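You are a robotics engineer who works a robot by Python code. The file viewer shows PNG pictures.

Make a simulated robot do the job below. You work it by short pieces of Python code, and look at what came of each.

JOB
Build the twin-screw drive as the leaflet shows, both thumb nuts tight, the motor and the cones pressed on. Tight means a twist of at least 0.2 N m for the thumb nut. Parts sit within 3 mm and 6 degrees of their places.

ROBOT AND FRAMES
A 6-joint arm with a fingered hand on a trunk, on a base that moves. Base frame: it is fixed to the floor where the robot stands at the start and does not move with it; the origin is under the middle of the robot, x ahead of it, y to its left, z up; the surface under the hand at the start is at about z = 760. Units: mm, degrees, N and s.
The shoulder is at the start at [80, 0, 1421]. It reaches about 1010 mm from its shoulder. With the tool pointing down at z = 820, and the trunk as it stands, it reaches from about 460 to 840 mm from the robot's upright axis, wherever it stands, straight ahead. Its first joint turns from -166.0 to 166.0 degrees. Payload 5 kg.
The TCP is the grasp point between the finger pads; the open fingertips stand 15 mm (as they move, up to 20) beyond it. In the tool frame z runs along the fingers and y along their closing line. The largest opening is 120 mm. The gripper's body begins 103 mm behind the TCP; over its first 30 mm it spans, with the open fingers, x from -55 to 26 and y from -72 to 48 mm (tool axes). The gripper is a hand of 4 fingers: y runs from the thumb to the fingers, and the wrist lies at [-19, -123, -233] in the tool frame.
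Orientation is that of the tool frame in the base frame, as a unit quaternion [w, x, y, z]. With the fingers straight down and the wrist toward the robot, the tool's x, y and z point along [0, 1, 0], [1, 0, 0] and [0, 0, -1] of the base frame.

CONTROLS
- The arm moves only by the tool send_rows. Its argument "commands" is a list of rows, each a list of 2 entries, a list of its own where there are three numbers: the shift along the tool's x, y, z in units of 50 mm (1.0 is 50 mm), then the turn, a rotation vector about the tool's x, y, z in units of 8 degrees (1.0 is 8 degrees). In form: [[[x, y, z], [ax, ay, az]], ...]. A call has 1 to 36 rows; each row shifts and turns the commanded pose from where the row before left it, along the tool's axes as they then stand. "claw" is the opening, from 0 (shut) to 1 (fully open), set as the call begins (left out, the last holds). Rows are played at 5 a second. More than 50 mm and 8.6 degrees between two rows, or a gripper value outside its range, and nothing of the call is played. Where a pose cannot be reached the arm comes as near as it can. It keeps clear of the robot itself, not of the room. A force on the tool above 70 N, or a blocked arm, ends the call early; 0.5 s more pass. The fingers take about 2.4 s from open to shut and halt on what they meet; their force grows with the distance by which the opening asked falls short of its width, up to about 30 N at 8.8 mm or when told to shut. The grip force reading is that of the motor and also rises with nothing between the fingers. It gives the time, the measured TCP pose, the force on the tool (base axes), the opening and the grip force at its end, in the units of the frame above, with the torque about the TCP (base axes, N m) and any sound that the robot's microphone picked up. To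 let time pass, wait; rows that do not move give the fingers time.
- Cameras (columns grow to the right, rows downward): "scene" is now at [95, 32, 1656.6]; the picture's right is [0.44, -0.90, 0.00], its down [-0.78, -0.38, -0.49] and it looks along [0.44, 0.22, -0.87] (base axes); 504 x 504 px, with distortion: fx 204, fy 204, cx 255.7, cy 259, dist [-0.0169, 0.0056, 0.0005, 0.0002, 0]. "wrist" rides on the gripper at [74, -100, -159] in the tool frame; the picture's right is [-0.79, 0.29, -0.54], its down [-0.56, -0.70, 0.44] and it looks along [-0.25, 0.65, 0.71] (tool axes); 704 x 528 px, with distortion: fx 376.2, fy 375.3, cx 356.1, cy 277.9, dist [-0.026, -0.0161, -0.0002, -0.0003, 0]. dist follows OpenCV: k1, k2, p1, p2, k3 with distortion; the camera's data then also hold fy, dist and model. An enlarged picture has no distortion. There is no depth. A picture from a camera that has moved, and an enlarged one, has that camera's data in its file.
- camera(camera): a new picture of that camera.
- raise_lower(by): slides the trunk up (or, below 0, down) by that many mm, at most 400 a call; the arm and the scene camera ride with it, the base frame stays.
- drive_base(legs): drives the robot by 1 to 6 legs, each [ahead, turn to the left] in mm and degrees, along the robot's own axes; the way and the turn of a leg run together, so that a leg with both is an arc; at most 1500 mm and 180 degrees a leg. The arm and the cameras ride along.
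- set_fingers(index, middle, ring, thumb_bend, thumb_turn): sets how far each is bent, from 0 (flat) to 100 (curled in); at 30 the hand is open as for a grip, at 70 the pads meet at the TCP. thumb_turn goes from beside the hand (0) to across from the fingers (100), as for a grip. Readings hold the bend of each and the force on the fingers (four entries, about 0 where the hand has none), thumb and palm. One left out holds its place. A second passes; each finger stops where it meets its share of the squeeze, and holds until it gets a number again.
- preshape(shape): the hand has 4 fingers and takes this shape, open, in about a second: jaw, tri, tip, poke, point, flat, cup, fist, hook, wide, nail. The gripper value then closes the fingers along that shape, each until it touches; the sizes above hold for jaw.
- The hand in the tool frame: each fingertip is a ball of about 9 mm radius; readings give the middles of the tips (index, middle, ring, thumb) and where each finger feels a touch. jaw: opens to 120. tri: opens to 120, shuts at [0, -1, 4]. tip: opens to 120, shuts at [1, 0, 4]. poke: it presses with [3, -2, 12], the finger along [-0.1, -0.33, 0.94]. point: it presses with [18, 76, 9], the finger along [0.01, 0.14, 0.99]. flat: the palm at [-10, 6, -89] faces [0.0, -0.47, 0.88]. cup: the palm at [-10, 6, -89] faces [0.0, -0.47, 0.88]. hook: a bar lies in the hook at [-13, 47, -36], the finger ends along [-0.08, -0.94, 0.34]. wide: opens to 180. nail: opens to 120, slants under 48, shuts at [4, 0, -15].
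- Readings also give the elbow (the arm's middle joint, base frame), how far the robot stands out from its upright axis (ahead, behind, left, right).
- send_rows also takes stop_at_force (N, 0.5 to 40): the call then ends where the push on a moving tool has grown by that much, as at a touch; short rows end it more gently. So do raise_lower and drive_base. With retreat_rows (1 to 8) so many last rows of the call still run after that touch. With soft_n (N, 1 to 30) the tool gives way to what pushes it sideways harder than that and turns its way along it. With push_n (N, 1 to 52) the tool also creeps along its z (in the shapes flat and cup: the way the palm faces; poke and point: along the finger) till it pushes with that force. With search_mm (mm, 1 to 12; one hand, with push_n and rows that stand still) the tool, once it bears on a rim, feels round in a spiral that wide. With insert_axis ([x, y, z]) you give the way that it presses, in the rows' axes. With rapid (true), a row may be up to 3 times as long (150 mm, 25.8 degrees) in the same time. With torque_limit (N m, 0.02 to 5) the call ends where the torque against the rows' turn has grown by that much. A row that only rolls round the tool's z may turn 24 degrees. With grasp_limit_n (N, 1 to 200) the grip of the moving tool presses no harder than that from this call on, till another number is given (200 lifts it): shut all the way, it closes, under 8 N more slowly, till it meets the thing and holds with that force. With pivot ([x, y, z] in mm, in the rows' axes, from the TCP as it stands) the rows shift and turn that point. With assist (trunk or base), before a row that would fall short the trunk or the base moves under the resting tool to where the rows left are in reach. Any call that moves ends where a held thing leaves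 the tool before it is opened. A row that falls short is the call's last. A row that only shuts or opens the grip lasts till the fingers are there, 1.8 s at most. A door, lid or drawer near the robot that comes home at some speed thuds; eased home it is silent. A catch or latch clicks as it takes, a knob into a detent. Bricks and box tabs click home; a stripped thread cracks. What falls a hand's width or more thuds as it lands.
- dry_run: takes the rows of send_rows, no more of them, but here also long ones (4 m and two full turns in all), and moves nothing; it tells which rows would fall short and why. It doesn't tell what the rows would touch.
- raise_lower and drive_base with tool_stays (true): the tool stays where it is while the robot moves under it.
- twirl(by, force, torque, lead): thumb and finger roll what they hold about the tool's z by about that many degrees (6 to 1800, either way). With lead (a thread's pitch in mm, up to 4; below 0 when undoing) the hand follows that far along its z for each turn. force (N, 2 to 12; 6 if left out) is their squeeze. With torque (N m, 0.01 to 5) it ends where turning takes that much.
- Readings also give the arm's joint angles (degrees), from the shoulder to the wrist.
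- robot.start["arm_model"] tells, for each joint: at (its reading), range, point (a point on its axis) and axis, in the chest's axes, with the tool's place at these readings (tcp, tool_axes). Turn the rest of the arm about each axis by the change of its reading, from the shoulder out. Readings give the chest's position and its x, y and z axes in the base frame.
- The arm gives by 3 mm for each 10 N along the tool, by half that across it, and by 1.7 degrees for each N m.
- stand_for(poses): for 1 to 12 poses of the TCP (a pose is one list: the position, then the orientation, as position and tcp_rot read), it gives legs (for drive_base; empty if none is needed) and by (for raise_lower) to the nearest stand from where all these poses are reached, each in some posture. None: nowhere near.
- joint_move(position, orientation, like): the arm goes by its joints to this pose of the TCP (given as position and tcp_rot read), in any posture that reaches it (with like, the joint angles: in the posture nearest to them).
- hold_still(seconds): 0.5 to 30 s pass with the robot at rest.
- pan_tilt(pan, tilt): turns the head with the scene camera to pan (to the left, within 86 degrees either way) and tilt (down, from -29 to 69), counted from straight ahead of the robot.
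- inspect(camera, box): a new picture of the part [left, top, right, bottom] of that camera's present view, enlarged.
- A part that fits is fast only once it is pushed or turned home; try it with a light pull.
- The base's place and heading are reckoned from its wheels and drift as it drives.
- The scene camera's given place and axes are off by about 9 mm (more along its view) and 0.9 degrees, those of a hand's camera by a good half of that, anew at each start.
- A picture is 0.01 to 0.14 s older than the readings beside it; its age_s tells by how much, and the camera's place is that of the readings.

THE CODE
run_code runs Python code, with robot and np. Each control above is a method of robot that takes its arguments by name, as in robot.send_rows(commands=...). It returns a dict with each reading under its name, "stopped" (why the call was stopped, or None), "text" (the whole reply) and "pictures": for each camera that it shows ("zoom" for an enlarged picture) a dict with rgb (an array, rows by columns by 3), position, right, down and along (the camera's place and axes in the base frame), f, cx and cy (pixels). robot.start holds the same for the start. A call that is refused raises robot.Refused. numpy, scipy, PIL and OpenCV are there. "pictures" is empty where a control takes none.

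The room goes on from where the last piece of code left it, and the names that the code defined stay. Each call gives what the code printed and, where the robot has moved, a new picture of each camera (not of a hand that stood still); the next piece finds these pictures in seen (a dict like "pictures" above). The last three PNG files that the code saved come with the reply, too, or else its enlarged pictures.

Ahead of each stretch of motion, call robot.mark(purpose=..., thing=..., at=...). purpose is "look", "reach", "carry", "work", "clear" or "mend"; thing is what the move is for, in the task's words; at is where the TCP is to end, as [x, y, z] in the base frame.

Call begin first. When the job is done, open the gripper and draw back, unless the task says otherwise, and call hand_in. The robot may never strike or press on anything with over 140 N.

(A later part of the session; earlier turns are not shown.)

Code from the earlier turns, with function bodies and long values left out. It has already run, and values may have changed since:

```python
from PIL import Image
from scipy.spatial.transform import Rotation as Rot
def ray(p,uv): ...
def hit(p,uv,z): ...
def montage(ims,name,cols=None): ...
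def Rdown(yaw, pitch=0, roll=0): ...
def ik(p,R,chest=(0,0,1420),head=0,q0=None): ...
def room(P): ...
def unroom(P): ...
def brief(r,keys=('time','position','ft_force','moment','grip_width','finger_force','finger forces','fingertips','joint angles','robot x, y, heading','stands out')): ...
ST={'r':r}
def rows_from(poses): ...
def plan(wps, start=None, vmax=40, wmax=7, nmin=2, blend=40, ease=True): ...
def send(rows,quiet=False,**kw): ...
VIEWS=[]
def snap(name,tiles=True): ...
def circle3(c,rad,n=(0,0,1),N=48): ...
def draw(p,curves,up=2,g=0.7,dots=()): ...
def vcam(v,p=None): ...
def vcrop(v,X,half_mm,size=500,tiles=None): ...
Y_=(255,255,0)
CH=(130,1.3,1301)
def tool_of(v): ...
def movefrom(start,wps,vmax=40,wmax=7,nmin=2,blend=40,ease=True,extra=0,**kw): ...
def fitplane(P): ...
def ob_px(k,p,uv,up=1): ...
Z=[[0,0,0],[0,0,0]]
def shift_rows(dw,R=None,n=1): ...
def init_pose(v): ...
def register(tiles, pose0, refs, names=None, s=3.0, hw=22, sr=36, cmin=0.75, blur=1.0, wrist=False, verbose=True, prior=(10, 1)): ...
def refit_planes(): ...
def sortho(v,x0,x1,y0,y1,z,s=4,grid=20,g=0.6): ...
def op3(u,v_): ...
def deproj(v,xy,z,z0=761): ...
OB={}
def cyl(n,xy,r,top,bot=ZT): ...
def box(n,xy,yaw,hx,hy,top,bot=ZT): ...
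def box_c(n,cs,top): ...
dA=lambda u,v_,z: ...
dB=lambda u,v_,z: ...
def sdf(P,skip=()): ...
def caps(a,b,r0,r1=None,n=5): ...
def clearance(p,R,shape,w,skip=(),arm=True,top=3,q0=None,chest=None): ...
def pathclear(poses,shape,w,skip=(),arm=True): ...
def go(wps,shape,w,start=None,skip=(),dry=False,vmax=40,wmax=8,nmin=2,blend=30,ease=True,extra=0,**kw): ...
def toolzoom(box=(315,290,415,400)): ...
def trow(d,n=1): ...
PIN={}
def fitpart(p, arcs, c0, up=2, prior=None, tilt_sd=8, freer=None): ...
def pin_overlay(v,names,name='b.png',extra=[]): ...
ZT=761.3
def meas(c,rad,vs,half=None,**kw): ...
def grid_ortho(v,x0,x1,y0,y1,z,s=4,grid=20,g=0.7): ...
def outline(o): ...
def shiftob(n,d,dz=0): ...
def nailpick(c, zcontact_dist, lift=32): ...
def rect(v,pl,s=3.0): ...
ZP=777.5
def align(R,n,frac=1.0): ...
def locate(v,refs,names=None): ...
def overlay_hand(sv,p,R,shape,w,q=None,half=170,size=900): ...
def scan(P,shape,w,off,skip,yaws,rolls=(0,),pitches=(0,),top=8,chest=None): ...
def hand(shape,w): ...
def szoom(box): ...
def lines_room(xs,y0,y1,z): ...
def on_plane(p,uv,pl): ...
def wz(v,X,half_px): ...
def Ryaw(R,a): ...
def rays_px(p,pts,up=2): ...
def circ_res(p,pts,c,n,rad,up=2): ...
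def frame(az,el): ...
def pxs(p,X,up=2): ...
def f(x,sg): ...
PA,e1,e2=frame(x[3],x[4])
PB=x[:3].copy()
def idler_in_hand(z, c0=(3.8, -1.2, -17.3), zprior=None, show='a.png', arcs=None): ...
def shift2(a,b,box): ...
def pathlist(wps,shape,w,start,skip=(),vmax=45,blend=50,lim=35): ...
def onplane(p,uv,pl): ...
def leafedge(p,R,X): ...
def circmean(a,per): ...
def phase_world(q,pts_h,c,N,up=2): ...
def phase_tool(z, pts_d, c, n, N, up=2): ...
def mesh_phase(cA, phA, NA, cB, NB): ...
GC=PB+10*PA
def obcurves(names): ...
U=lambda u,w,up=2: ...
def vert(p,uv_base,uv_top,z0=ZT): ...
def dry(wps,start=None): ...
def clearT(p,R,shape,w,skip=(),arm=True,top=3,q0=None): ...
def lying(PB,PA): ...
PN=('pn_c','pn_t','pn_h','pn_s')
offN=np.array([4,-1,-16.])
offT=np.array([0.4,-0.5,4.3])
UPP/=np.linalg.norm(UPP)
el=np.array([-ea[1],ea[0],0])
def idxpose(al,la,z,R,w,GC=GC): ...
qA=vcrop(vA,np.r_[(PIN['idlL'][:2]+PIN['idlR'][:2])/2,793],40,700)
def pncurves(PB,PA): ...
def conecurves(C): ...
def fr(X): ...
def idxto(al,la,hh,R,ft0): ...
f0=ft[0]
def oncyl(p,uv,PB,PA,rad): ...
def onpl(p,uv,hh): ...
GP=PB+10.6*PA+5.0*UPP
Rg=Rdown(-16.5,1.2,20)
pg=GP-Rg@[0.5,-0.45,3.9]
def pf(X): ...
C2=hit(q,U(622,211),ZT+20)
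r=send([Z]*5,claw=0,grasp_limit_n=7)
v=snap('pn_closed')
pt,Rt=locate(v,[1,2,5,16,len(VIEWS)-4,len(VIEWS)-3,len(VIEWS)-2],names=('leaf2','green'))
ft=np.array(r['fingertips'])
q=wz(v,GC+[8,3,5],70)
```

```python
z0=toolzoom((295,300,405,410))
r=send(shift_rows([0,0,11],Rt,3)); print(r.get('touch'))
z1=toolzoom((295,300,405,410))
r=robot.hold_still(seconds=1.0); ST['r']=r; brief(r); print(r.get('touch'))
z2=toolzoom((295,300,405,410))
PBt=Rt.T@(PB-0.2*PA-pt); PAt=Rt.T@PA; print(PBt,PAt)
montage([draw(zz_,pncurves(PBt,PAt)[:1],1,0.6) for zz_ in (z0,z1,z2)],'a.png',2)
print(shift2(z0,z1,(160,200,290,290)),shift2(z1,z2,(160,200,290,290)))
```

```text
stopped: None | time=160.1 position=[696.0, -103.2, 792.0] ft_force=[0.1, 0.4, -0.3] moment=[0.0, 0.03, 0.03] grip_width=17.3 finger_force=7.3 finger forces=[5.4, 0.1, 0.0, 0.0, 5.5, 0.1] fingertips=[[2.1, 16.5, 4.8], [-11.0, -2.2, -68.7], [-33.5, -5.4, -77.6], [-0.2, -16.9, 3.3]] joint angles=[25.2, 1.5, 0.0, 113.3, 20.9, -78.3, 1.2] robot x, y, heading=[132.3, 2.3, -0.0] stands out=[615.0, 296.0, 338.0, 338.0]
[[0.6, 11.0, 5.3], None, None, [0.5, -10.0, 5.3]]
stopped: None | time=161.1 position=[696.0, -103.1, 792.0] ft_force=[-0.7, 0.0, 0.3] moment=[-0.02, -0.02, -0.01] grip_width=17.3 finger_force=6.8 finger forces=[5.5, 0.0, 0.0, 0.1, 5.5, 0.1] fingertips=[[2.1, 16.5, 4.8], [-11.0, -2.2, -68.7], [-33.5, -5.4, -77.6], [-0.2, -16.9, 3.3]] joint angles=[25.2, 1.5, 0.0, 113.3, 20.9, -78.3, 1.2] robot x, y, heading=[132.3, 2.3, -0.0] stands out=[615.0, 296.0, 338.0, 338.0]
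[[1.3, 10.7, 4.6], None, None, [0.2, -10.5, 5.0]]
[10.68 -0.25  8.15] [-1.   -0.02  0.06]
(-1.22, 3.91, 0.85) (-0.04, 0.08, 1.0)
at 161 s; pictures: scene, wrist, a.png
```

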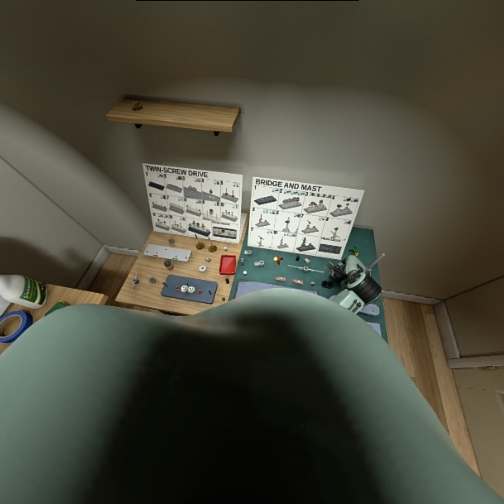

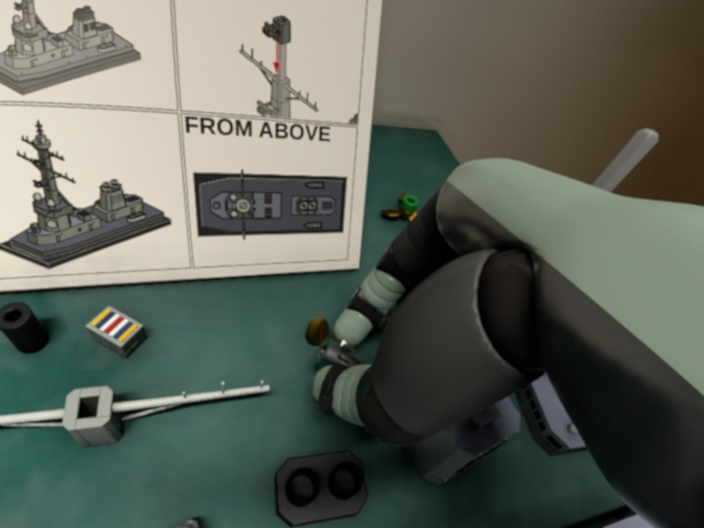

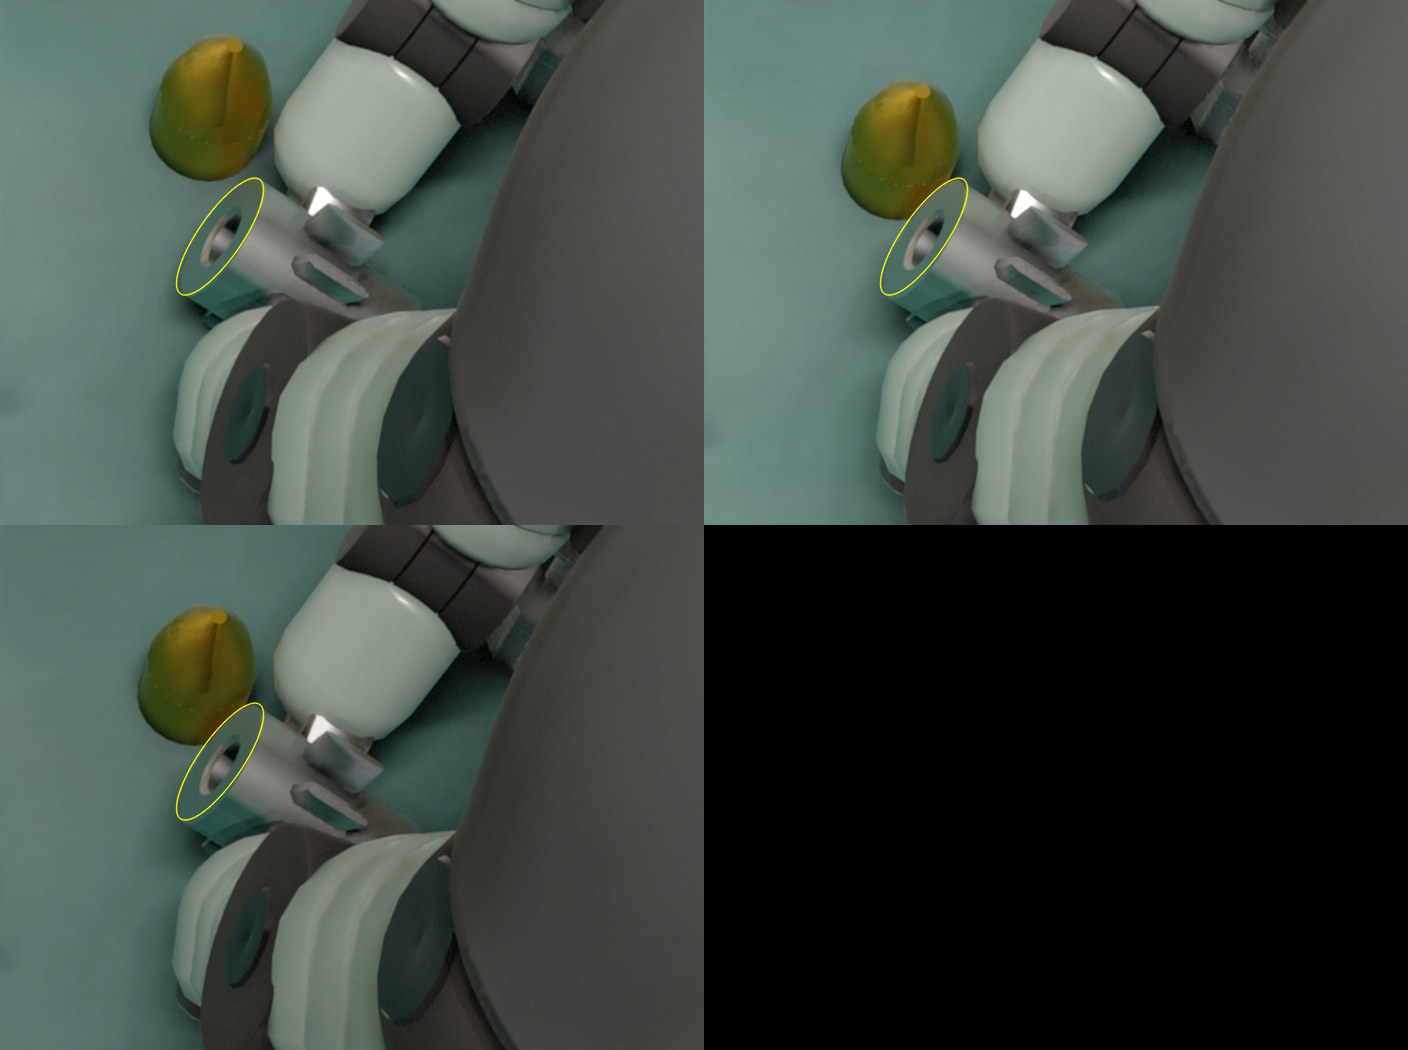

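```python
for n in PN: OB.pop(n,None)
PBt=np.array([10.6,-0.4,8.6]); PAt=np.array([-1,-0.02,0.06]); PAt/=np.linalg.norm(PAt)
def pathT(wps,shape,w,start,skip=(),vmax=45,wmax=8,blend=50,lim=35):
    q=np.array(ST['r']['joint angles']); P=plan(wps,start,vmax,wmax,2,blend,True); mx=0
    for k,(p,R) in enumerate(P):
        q1,e,_=ik(p,R,CH,q0=q); mx=max(mx,abs(q1-q).max()); q=q1; c,info=clearT(p,R,shape,w,skip,True,2,q0=q)
        if c[0][1]<lim or e>1: print(k,p.round(0),c,info)
    print('rows',len(P)-1,'max dq',mx.round(0)); return P
PU=unroom([428,443,ZT]); Ru=Rdown(110,-1,-80); print(Ru@PAt)
pu=PU+[0,0,1.75]-Ru@PBt; print(pu,PU)
st=(pt+[0,0,11],Rt)
wps=[(st[0]+[-4,4,50],Rdown(-14,0,14)),((590,150,858),Rdown(18,0,0)),((400,440,865),Rdown(70,0,-25)),(pu+[8,-8,72],Rdown(102,-1,-62)),(pu+[0,0,35],Ru),(pu+[0,0,10],Ru)]
P=pathT(wps,'tip',15,st,vmax=42,blend=35)
print(robot.dry_run(commands=rows_from(P))['text'])
```

```text
[0.23 0.06 0.97]
[279.69 543.76 774.98] [286.1  545.51 761.3 ]
0 [ 696. -103.  792.] [('cone2t', 6.5, 0), ('cone2', 11.0, 0)] q=[ 25.   1. 113.  22. -78.   1.] err=0
1 [ 695. -101.  808.] [('cone2t', 17.9, 0), ('yard2', 23.3, 15)] q=[ 25.   2. 116.  20. -82.   1.] err=0
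20 [342. 490. 856.] [('postL', 23.8, 15), ('pinL', 59.4, 15)] q=[-94.   2. 117. -41. -78. -14.] err=0
21 [323. 506. 853.] [('postL', 20.8, 15), ('base', 62.2, 15)] q=[-98.   2. 114. -45. -74. -15.] err=0
22 [305. 521. 850.] [('postL', 31.0, 15), ('base', 61.2, 15)] q=[-101.    2.  111.  -49.  -70.  -17.] err=0
26 [280. 544. 799.] [('table', 26.6, 15), ('base', 28.4, 19)] q=[-106.   -2.   92.  -79.  -51.   -2.] err=0
27 [280. 544. 785.] [('table', 12.8, 15), ('base', 21.7, 19)] q=[-106.   -1.   90.  -81.  -50.    1.] err=0
rows 27 max dq 10.0
every row is in reach
fingertips at the last pose, as now bent (base frame): [[283.0, 564.0, 783.0], [223.0, 523.0, 808.0], [219.0, 519.0, 832.0], [293.0, 532.0, 785.0]]
at 161 s; pictures: scene, wrist
```

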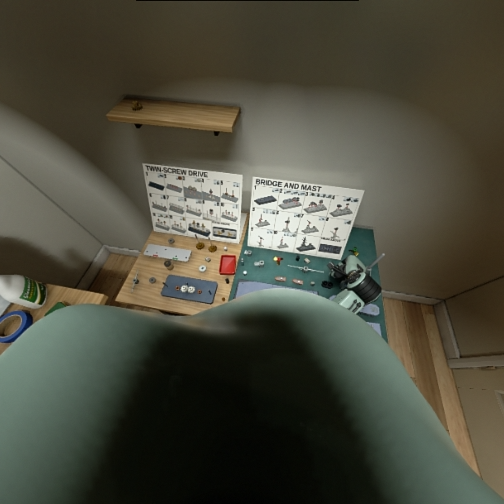

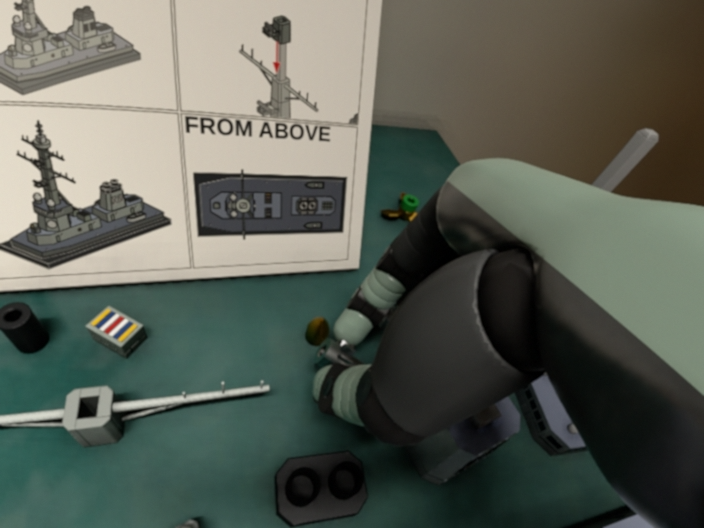

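```python
robot.mark(purpose='mend',thing='pinion, to stand it upright',at=pu.round(0).tolist())
wps=[(st[0]+[-4,4,50],Rdown(-14,0,14)),((590,150,860),Rdown(18,0,0)),((400,440,868),Rdown(70,0,-25)),(pu+[8,-8,80],Rdown(102,-1,-62)),(pu+[0,0,42],Ru)]
r=send(rows_from(plan(wps,st,42,7,2,35,True))); print(r.get('touch'))
z3=toolzoom((295,300,405,410)); print(shift2(z2,z3,(160,200,290,290)))
v=snap('pn_rolled'); init_pose(v); pt,Rt=tool_of(v); print(pt,pu+[0,0,42],np.degrees(Rot.from_matrix(Rt@Ru.T).as_rotvec()))
zs=szoom([110,270,170,325])
montage([draw(z3,pncurves(PBt,PAt)[:1],1,0.6),draw(zs,[(circle3(PU,7.5),Y_)],1,0.7)],'a.png',2)
```

```text
stopped: None | time=167.2 position=[283.8, 546.8, 817.4] ft_force=[0.0, -0.2, -0.6] moment=[0.03, -0.02, -0.01] grip_width=16.9 finger_force=7.1 finger forces=[5.7, 0.1, 0.0, 0.0, 5.6, 0.0] fingertips=[[2.1, 16.5, 4.8], [-11.0, -2.2, -68.7], [-33.5, -5.4, -77.6], [-0.7, -16.7, 3.4]] joint angles=[-105.5, -1.5, 0.0, 95.3, -76.2, -50.5, -5.9] robot x, y, heading=[132.3, 2.3, -0.0] stands out=[296.0, 296.0, 583.0, 338.0]
[[0.9, 11.0, 5.0], None, None, [-0.2, -9.2, 4.1]]
(-12.14, 0.68, 0.15)
[282.14 547.02 817.19] [279.69 543.76 816.98] [-0.08 -0.04  0.01]
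at 167 s; pictures: scene, wrist, a.png
```

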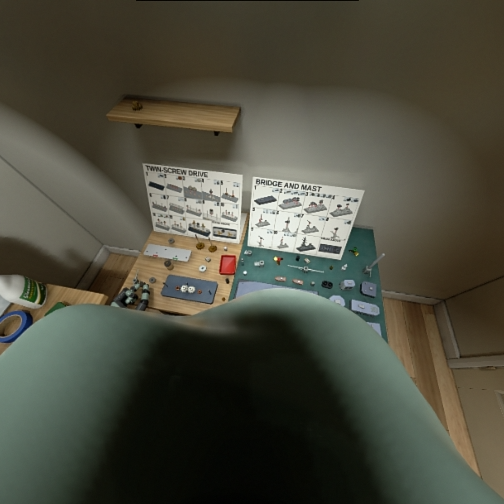

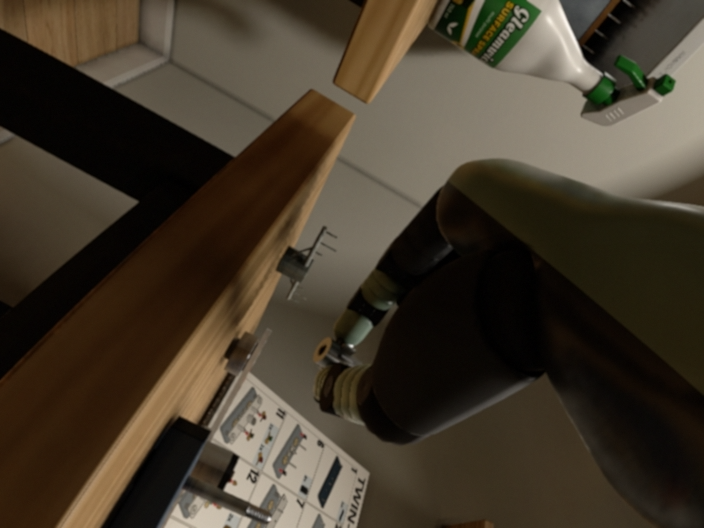

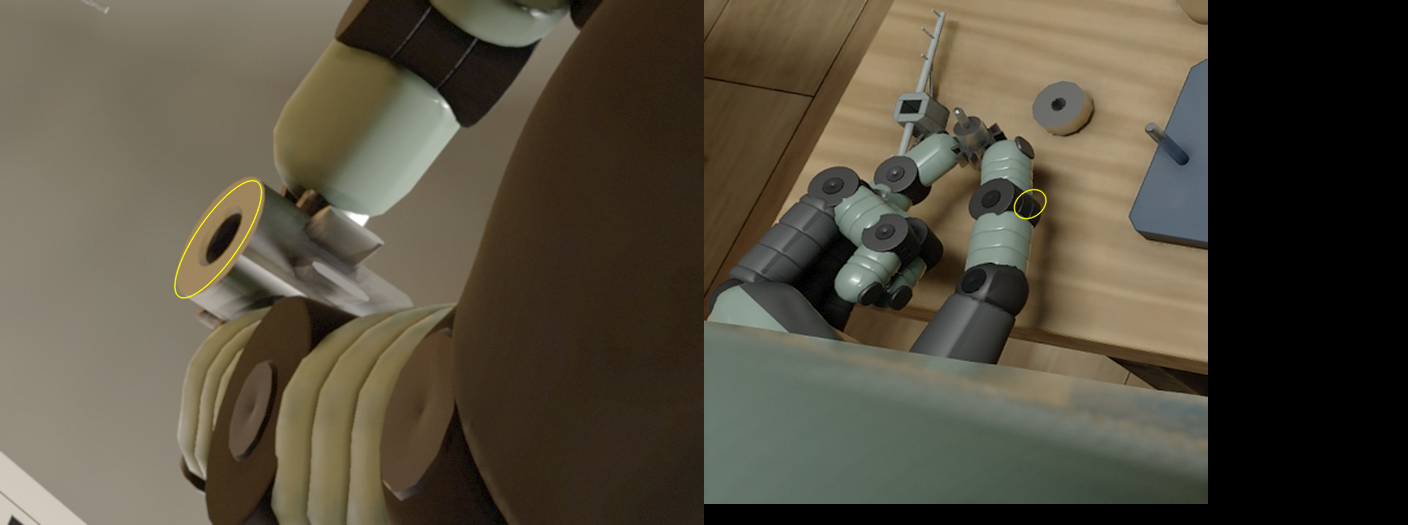

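```python
r=movefrom((pt,Rt),[(pt+[-1.5,-2,-35],Rt)],vmax=14)
r=send(shift_rows([0,0,-10],Rt,5),stop_at_force=2.5); print(r.get('touch'))
zs=szoom([124,281,154,309])
Image.fromarray(draw(zs,[(circle3(PU,7.5),Y_)],2,0.7)).save('a.png')
```

```text
stopped: None | time=168.3 position=[283.4, 545.4, 782.0] ft_force=[0.5, -0.7, -0.9] moment=[-0.01, 0.01, 0.0] grip_width=16.9 finger_force=6.9 finger forces=[5.6, 0.1, 0.0, 0.0, 5.6, 0.1] fingertips=[[2.1, 16.5, 4.8], [-11.0, -2.2, -68.7], [-33.5, -5.4, -77.6], [0.2, -16.8, 2.8]] joint angles=[-105.7, -1.2, 0.0, 89.1, -81.2, -49.6, 1.8] robot x, y, heading=[132.3, 2.3, -0.0] stands out=[296.0, 296.0, 581.0, 338.0]
stopped: None | time=169.8 position=[281.5, 545.5, 771.7] ft_force=[-0.3, -0.3, 0.6] moment=[0.01, 0.02, -0.01] grip_width=16.9 finger_force=7.0 finger forces=[5.7, 0.0, 0.0, 0.0, 5.6, 0.0] fingertips=[[2.1, 16.5, 4.8], [-11.0, -2.2, -68.7], [-33.5, -5.4, -77.6], [0.2, -16.8, 2.8]] joint angles=[-105.9, -1.0, 0.0, 87.2, -82.6, -49.5, 4.0] robot x, y, heading=[132.3, 2.3, -0.0] stands out=[296.0, 296.0, 581.0, 338.0]
[[0.8, 10.3, 5.2], None, None, [0.5, -9.1, 3.9]]
at 170 s; pictures: scene, wrist, a.png
```

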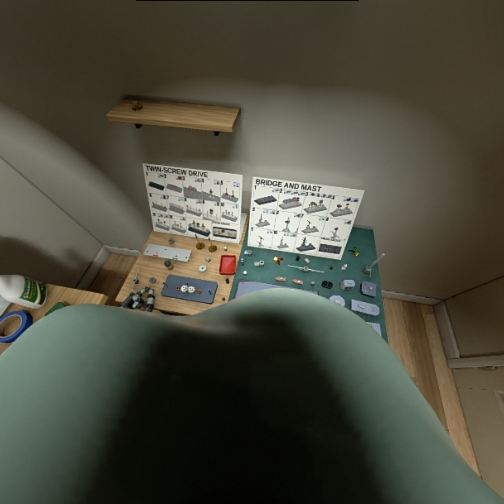

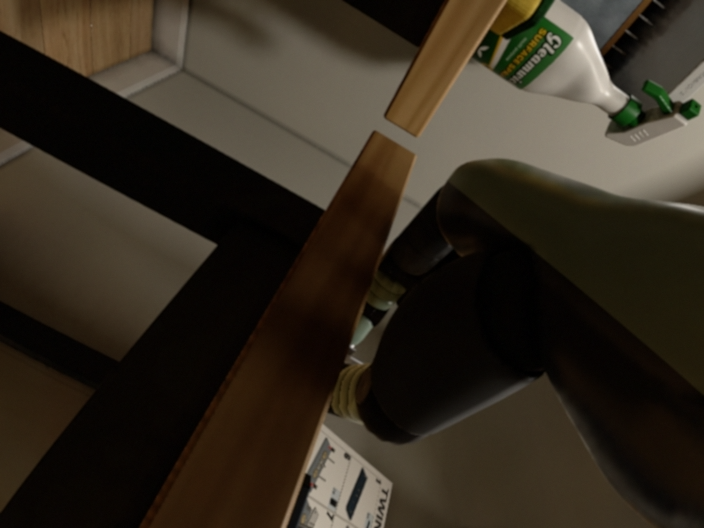

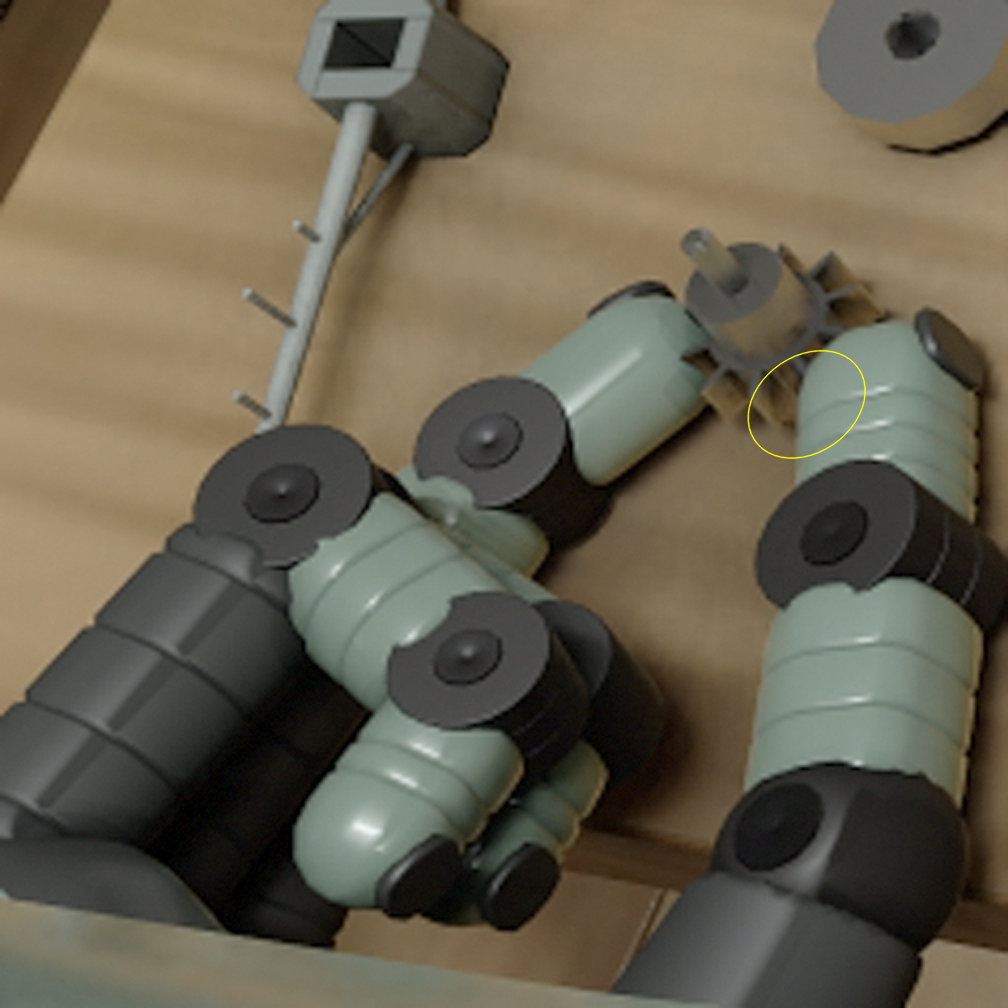

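```python
v=snap('pn_down'); init_pose(v); pt,Rt=tool_of(v); print(pt,(pt+Rt@PBt))
vp=VIEWS[-2]
E=np.array([unroom([366.5,y_,ZT]) for y_ in range(300,556,5)])
qe=vcam(v,robot.inspect(camera='wrist',box=[300,290,420,410])['pictures']['zoom'])
Image.fromarray(draw(qe,[(E,Y_)]+pncurves(pt+Rt@PBt,Rt@PAt),2,0.45)).save('a.png')
montage([draw(vcam(x),[(E,Y_)],1,0.5) for x in (v,vp)],'b.png')
z3=vcrop(vp,vp['pose'][0]+vp['pose'][1]@[-0.06,0.2,1]*190,16,500)
print(ST['r']['text'])
```

```text
[279.93 545.06 771.51] [286.34 546.79 759.58]
time: 169.8
position: [281.5, 545.5, 771.7]
tcp_rot: [0.634, -0.127, 0.755, 0.104]
ft_force: [-0.3, -0.3, 0.6]
moment: [0.01, 0.02, -0.01]
grip_width: 16.9
finger_force: 7.0
shape: tip
bend: [64.0, 100.0, 100.0, 65.0, 100.0]
finger forces: [5.7, 0.0, 0.0, 0.0, 5.6, 0.0]
fingertips: [[2.1, 16.5, 4.8], [-11.0, -2.2, -68.7], [-33.5, -5.4, -77.6], [0.2, -16.8, 2.8]]
touch: [[0.8, 10.3, 5.2], -, -, [0.5, -9.1, 3.9]]
joint angles: [-105.9, -1.0, 0.0, 87.2, -82.6, -49.5, 4.0]
elbow: [200.2, 32.5, 890.5]
joints allow a turn about the tool's z of: [70.0, -140.0]
trunk travel left (down, up): [-580.0, 260.0]
robot x, y, heading: [132.3, 2.3, -0.0]
stands out: [296.0, 296.0, 581.0, 338.0]
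chest position: [129.2, 0.9, 1300.4]
chest axes: [[1.0, 0.0014, 0.0], [-0.0014, 1.0, -0.0001], [0.0, 0.0001, 1.0]]
head pan, tilt: [26.2, 60.6]
at 170 s; pictures: a.png, b.png
```

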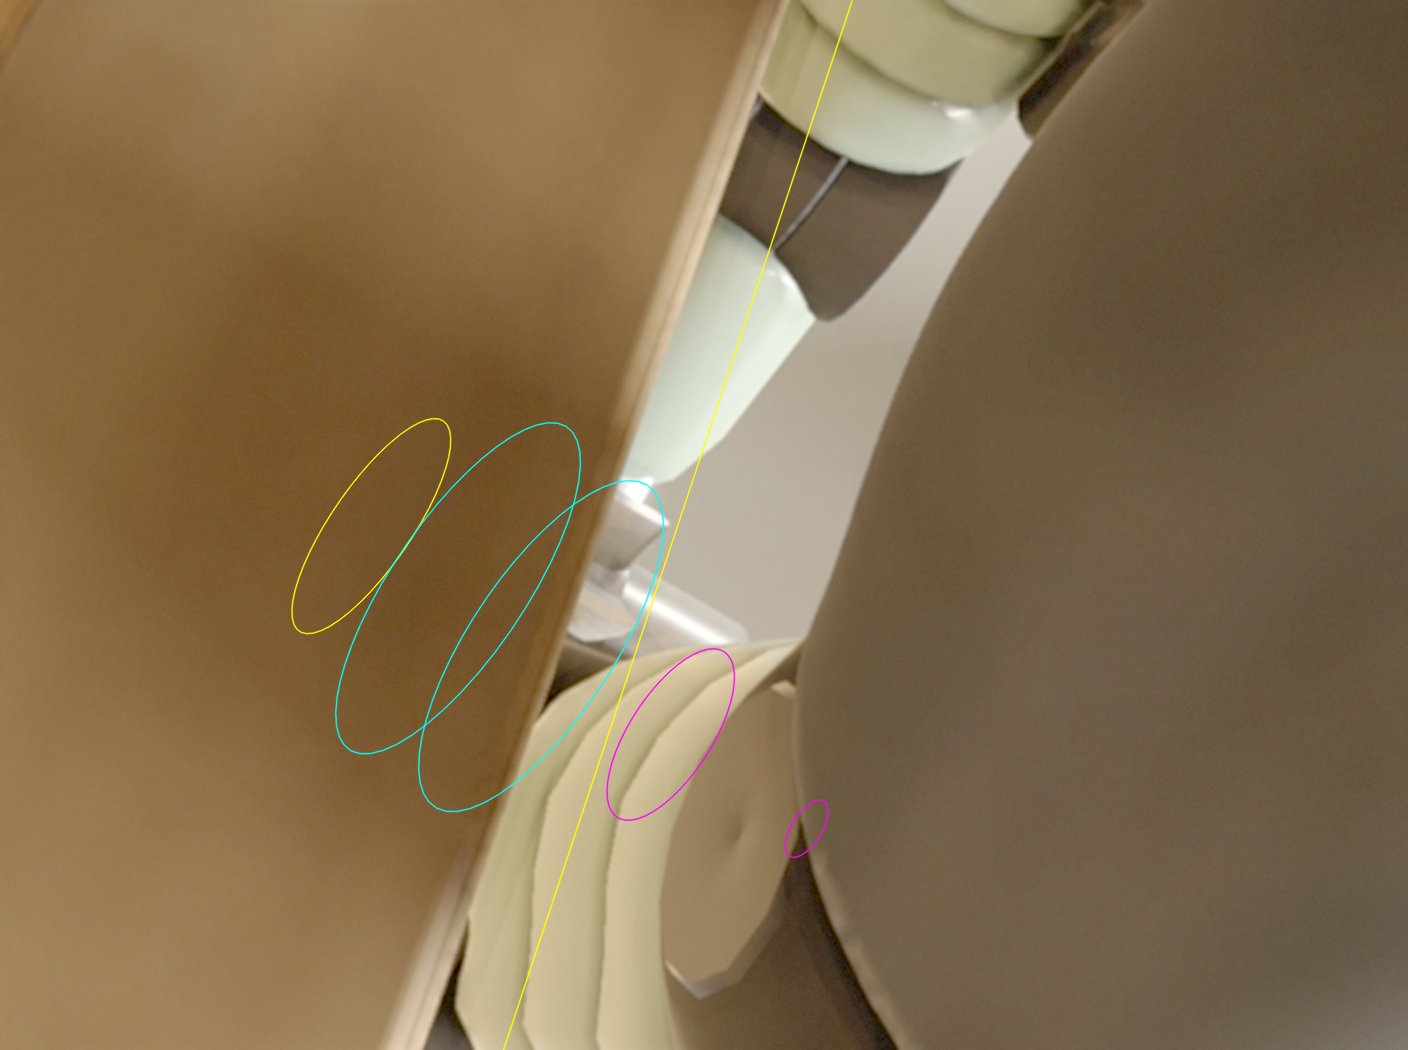

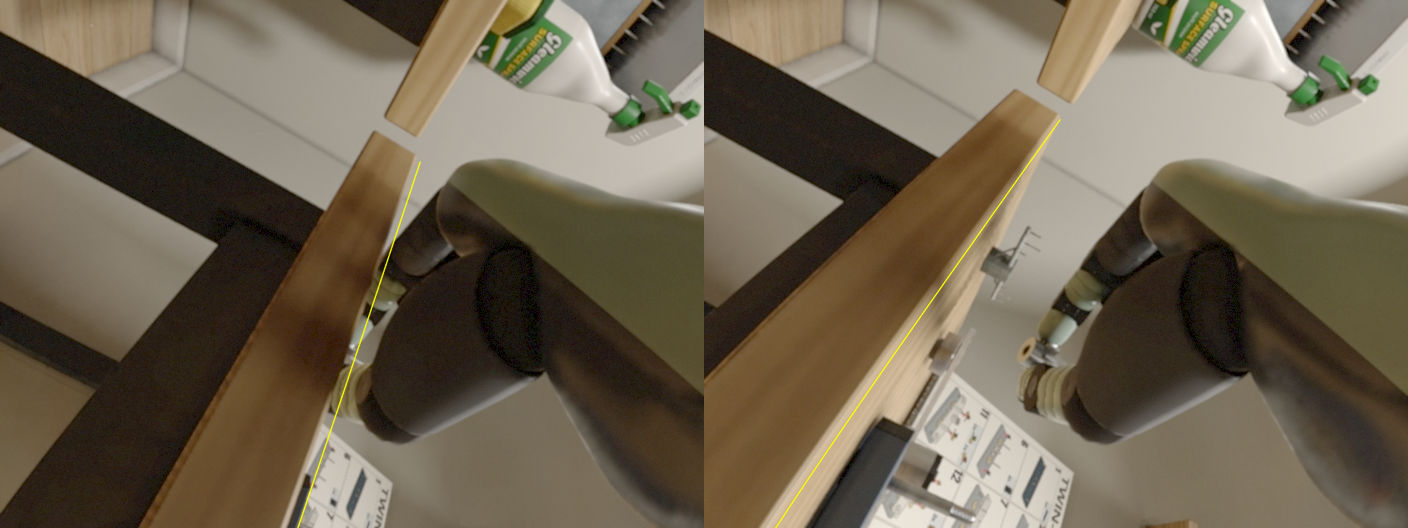

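```python
r=send(shift_rows([0,0,-4],Rt,4),stop_at_force=2.5); print(r.get('touch'))
r=robot.hold_still(seconds=0.5); ST['r']=r; brief(r)
zs=szoom([134,285,154,303])
Image.fromarray(draw(zs,[],2,0.7)).save('a.png')
z4=toolzoom((295,300,405,410)); Image.fromarray(draw(z4,pncurves(PBt,PAt),1,0.45)).save('b.png')
```

```text
stopped: stopped in row 4: the force on the tool changed by as much as was asked; the commanded pose now lies on the row's line, as far along as the tool got | time=171.3 position=[282.1, 544.2, 771.3] ft_force=[-0.1, 0.3, 1.5] moment=[0.03, -0.02, 0.01] grip_width=16.9 finger_force=7.7 finger forces=[6.5, 0.1, 0.0, 0.0, 5.8, 0.0] fingertips=[[2.1, 16.5, 4.8], [-11.0, -2.2, -68.7], [-33.5, -5.4, -77.6], [0.2, -16.8, 2.8]] joint angles=[-105.9, -1.0, 0.0, 86.9, -82.9, -49.4, 4.5] robot x, y, heading=[132.3, 2.3, -0.0] stands out=[296.0, 296.0, 580.0, 338.0]
[[1.6, 12.6, 4.8], None, None, [-0.3, -8.6, 4.4]]
stopped: None | time=171.8 position=[282.1, 544.2, 771.3] ft_force=[0.1, 1.4, 1.9] moment=[0.02, 0.01, -0.01] grip_width=16.9 finger_force=7.2 finger forces=[6.7, 0.0, 0.0, 0.1, 6.0, 0.0] fingertips=[[2.1, 16.5, 4.8], [-11.0, -2.2, -68.7], [-33.5, -5.4, -77.6], [0.2, -16.8, 2.8]] joint angles=[-105.9, -1.0, 0.0, 86.9, -82.9, -49.4, 4.5] robot x, y, heading=[132.3, 2.3, -0.0] stands out=[296.0, 296.0, 580.0, 338.0]
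at 172 s; pictures: scene, wrist, a.png, b.png
```

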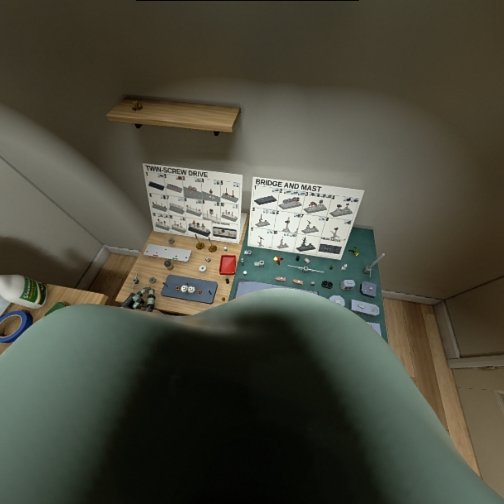

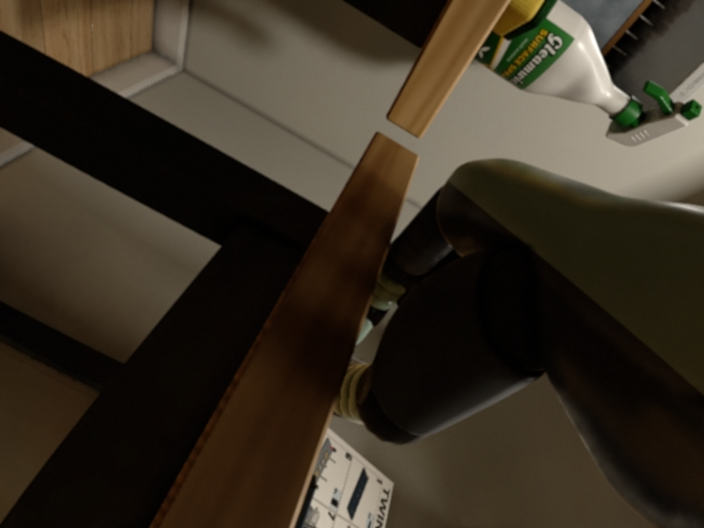

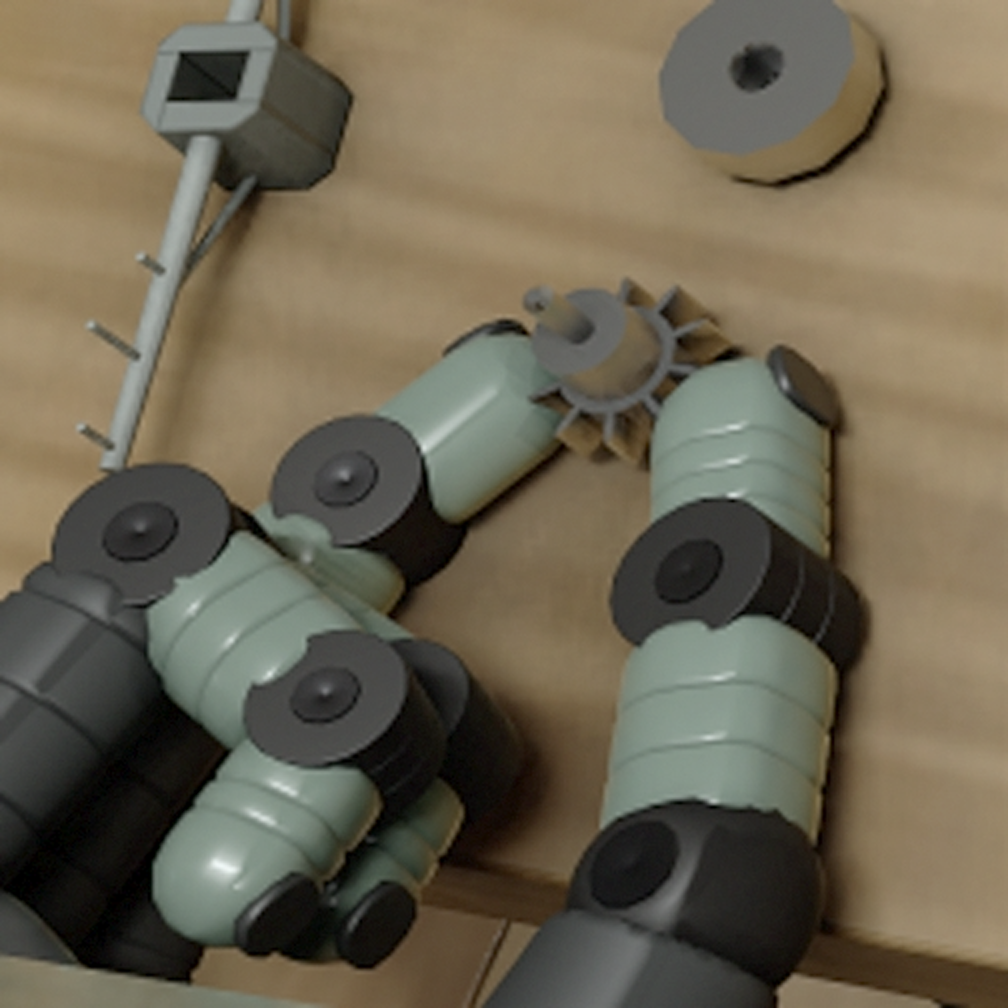

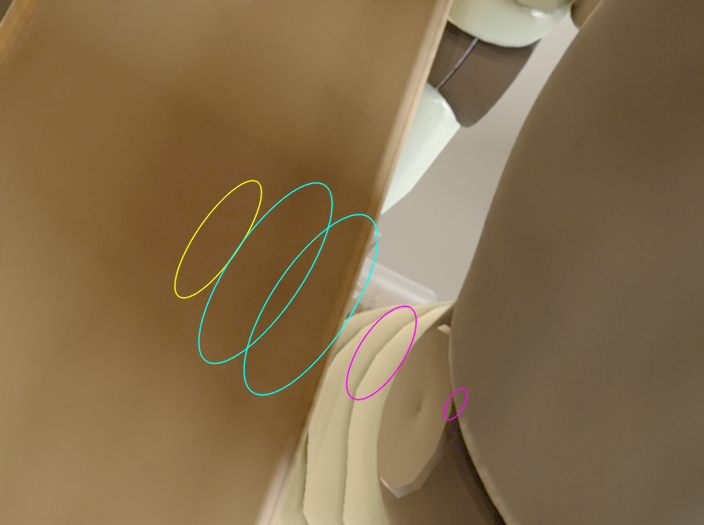

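```python
r=send([Z]*4,claw=34/120); print(r.get('touch'))
zs=szoom([134,285,154,303])
Image.fromarray(draw(zs,[],2,0.7)).save('a.png')
```

```text
stopped: None | time=174.1 position=[282.1, 544.3, 771.1] ft_force=[-0.6, 0.1, 0.1] moment=[-0.01, 0.03, -0.03] grip_width=33.4 finger_force=2.5 finger forces=[0.3, 0.1, 0.0, 0.1, 0.4, 0.1] fingertips=[[1.1, 24.7, 3.8], [-11.3, -5.5, -63.0], [-33.0, -6.9, -71.9], [0.1, -22.4, 2.2]] joint angles=[-105.8, -1.0, 0.0, 86.9, -82.9, -49.4, 4.4] robot x, y, heading=[132.3, 2.3, -0.0] stands out=[296.0, 296.0, 586.0, 338.0]
[[8.4, 23.9, 6.1], None, None, [9.7, -23.8, 4.0]]
at 174 s; pictures: scene, wrist, a.png
```

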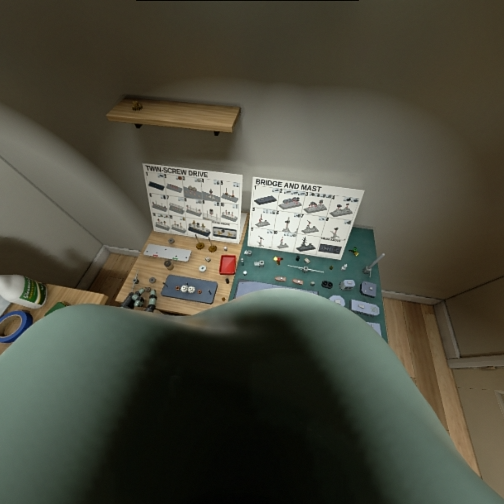

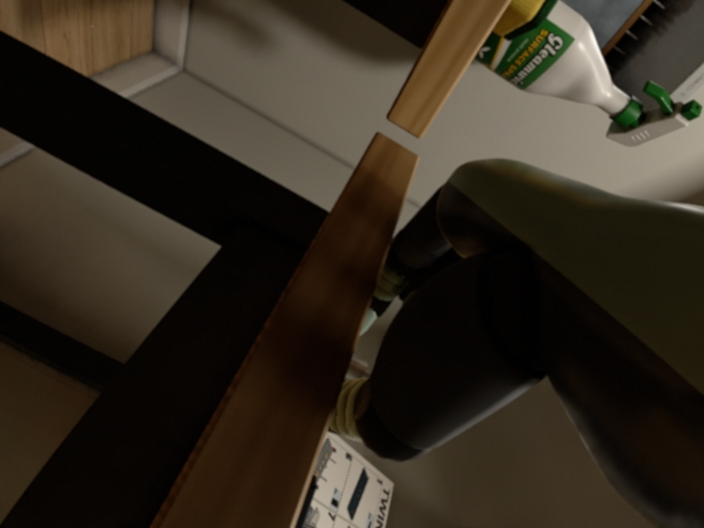

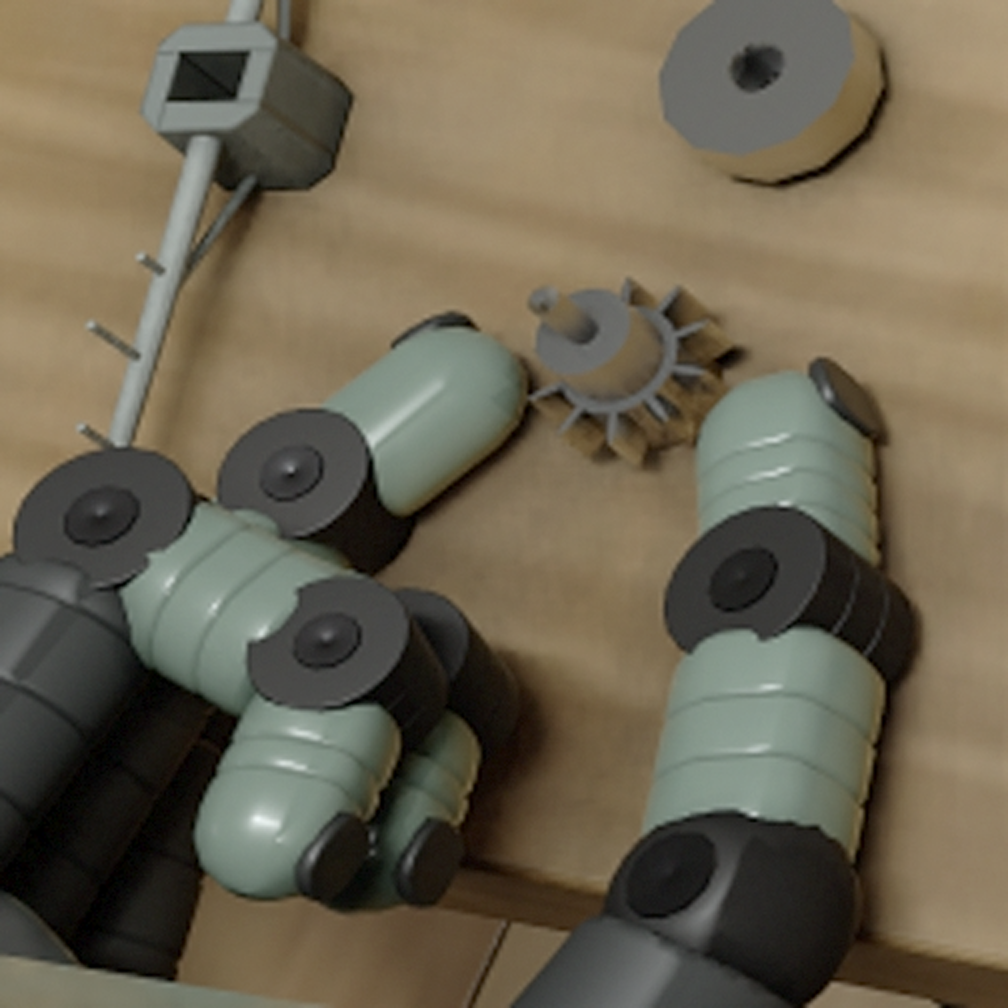

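```python
PU=hit(zs,U(543,298),ZT+35.7); PU[2]=ZT; print(PU,room(PU), pt+Rt@PBt)
def stand_pn(P): cyl('pn',P,12,P[2]+14.2); cyl('pnh',P,6.3,P[2]+24); cyl('pns',P,2,P[2]+35.7)
stand_pn(PU); PN=('pn','pnh','pns')
Pp=np.r_[PIN['pinion pin'][:2],ZP]
for shape,off_,hh,w in (('nail',offN,10,21),('tip',offT,12,21)):
    for yaw in (95,100,105,110,115,120,125,130):
        R=Rdown(yaw); a,ia=clearance(Pp+[0,0,hh]-R@off_,R,shape,w,('base','pinion pin'),top=2); b,ib=clearance(PU+[0,0,hh]-R@off_,R,shape,30,PN,top=2)
        print(shape,yaw,a,ia,'| pick',b)
```

```text
[291.33 546.7  761.3 ] [433.35 442.67 761.3 ] [286.34 546.79 759.58]
nail 95 [('idl2', -6.9, 16), ('idl2h', -0.1, 17)] q=[-55.  -0. 116.  23. -86. -35.] err=0 | pick [('yard1h', -0.8, 8), ('base', -0.8, 19)]
nail 100 [('idl2', -4.6, 16), ('idl2h', 2.9, 17)] q=[-54.   1. 114.  26. -88. -40.] err=0 | pick [('base', -1.3, 19), ('yard1h', 2.0, 8)]
nail 105 [('idl2', -2.2, 16), ('idl2h', 5.8, 17)] q=[-53.   2. 113.  28. -90. -45.] err=0 | pick [('base', -1.5, 19), ('yard1', 3.0, 8)]
nail 110 [('idl2', 0.2, 16), ('idl1', 7.0, 0)] q=[-53.   3. 111.  30. -92. -50.] err=0 | pick [('base', -1.4, 19), ('yard1', 3.4, 8)]
nail 115 [('idl2', 2.6, 16), ('w3', 5.4, 2)] q=[-52.   5. 110.  32. -95. -54.] err=0 | pick [('base', -1.1, 19), ('postL', 2.4, 25)]
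nail 120 [('w3', 3.3, 3), ('idl1', 4.1, 0)] q=[-52.   6. 108.  34. -97. -59.] err=0 | pick [('base', -0.4, 19), ('postL', 1.4, 25)]
nail 125 [('w3', 1.5, 3), ('pinL', 1.5, 5)] q=[ -52.    8.  106.   36. -100.  -63.] err=0 | pick [('base', 0.5, 19), ('postL', 2.0, 25)]
nail 130 [('pinL', -1.4, 5), ('w3', 0.2, 2)] q=[ -52.    9.  104.   37. -102.  -67.] err=0 | pick [('base', 1.8, 19), ('postL', 4.1, 25)]
tip 95 [('idl2', -3.7, 15), ('idl2h', 0.2, 17)] q=[-56.   0. 119.  22. -89. -34.] err=0 | pick [('yard1h', 17.7, 6), ('base', 19.0, 18)]
tip 100 [('idl2', -2.2, 15), ('idl2h', 2.5, 17)] q=[-55.   2. 118.  25. -91. -39.] err=0 | pick [('base', 18.6, 18), ('yard1h', 18.8, 6)]
tip 105 [('idl2', -0.6, 15), ('idl2h', 4.8, 17)] q=[-54.   3. 116.  28. -93. -43.] err=0 | pick [('base', 18.4, 18), ('yard1h', 20.3, 6)]
tip 110 [('idl2', 1.1, 15), ('idl1', 6.3, 0)] q=[-53.   4. 115.  30. -96. -48.] err=0 | pick [('base', 18.4, 18), ('postL', 21.5, 22)]
tip 115 [('idl2', 2.8, 15), ('idl1', 4.9, 0)] q=[-52.   5. 113.  33. -98. -52.] err=0 | pick [('base', 18.7, 18), ('postL', 20.0, 22)]
tip 120 [('idl1', 3.5, 0), ('idl2', 4.6, 15)] q=[ -52.    7.  111.   35. -100.  -56.] err=0 | pick [('postL', 19.1, 22), ('base', 19.2, 18)]
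tip 125 [('idl1', 1.9, 0), ('w3', 6.3, 0)] q=[ -52.    8.  109.   36. -103.  -60.] err=0 | pick [('nut2', 18.8, 15), ('postL', 18.9, 22)]
tip 130 [('idl1', 0.4, 0), ('w3', 5.5, 0)] q=[ -52.   10.  107.   38. -105.  -64.] err=0 | pick [('nut2', 16.8, 15), ('postL', 19.4, 22)]
at 174 s; pictures: none, as the robot has not moved
```

```python
ph1=phase_world(qA,[(p,790.9) for p in [(120,222),(163,185),(214,172),(269,183),(354,264),(364,321),(354,379),(317,412),(104,274)]],PIN['idlL'],14,up=1)
need=mesh_phase(PIN['idlL'],ph1,14,PIN['pinion pin'],10); print(ph1,need,[(need-18)%36+36*k for k in (2,3)])
phP=phase_world(zs,[(p,ZT+13.6) for p in [(628,279),(677,287),(706,320),(700,370),(662,418),(608,443),(561,435),(532,401)]],PU,10); print(phP,[(phP+18)%36+36*k for k in (2,3)])
```

```text
r 15.7 a 23.8;  r 15.7 a 22.9;  r 15.9 a 24.3;  r 15.9 a 25.2;  r 16.1 a 24.8;  r 15.8 a 24.6;  r 16.3 a 23.7;  r 15.5 a 0.7;  r 15.3 a 22.8;
24.275945904182485 26.260729278680287 [np.float64(80.26072927868029), np.float64(116.26072927868029)]
  r 11.7 a 1.9;  r 11.3 a 3.3;  r 11.0 a 3.7;  r 10.5 a 1.6;  r 10.7 a 32.8;  r 11.4 a 31.7;  r 11.5 a 34.7;  r 11.8 a 0.4;
0.31530093956348987 [np.float64(90.31530093956349), np.float64(126.31530093956349)]
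at 174 s; pictures: none, as the robot has not moved
```

```python
st=(pt+[1,-0.5,1.0],Rt)
PUe=st[0]+Rt@[0,0,8.3]; PUe[2]=ZT; print(PUe,PU)
Rg=Rdown(126,1.3,0); pg=PUe+[0,0,11.6]-Rg@[0.6,0,3.8]
Rm=Rdown(111,0,-73)
wps=[(PUe+[0,0,27]-Rm@[0.6,0,8],Rm),(pg+[0,0,19],Rg)]
stand_pn(PUe)
P=pathT(wps,'tip',33,st,vmax=15,wmax=8,blend=6,lim=9)
robot.mark(purpose='reach',thing='pinion',at=pg.round(0).tolist())
r=send(rows_from(P),claw=38/120)
v=snap('pn_up'); 
try: pt,Rt=locate(v,[6,7,9,13,20,24,27])
except Exception as e: print(e); init_pose(v); pt,Rt=tool_of(v)
print(pt,pg+[0,0,19],np.degrees(Rot.from_matrix(Rt@Rg.T).as_rotvec()))
q=wz(v,PUe+[0,0,16],55)
Image.fromarray(draw(q,pncurves(PUe,np.array([0,0,1.])),2,0.6)).save('a.png')
```

```text
[288.66 547.21 761.3 ] [291.33 546.7  761.3 ]
0 [281. 545. 773.] [('table', 0.4, 15), ('pn', 4.6, 15)] q=[-106.   -1.   87.  -82.  -50.    4.] err=0
1 [281. 545. 778.] [('pn', 4.7, 15), ('table', 5.9, 15)] q=[-106.   -2.   90.  -78.  -49.    0.] err=0
rows 13 max dq 14.0
stopped: None | time=177.2 position=[291.6, 546.6, 793.5] ft_force=[-0.5, -0.3, 0.1] moment=[0.02, 0.0, 0.03] grip_width=40.0 finger_force=0.1 finger forces=[0.0, 0.1, 0.0, 0.1, 0.0, 0.0] fingertips=[[-0.3, 28.0, 3.9], [-11.1, -5.7, -56.1], [-32.4, -8.1, -64.4], [0.2, -28.4, 2.4]] joint angles=[-69.1, 17.3, 0.0, 96.2, 31.2, -90.1, -50.2] robot x, y, heading=[132.3, 2.3, -0.0] stands out=[314.0, 296.0, 610.0, 338.0]
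reg n 48 inl 46 med 0.07 [-0.5  -0.28  0.54 -0.03 -0.05  0.03]
[290.85 546.28 794.33] [289.19 547.5  795.7 ] [-0.03 -0.05  0.06]
at 177 s; pictures: scene, wrist, a.png
```

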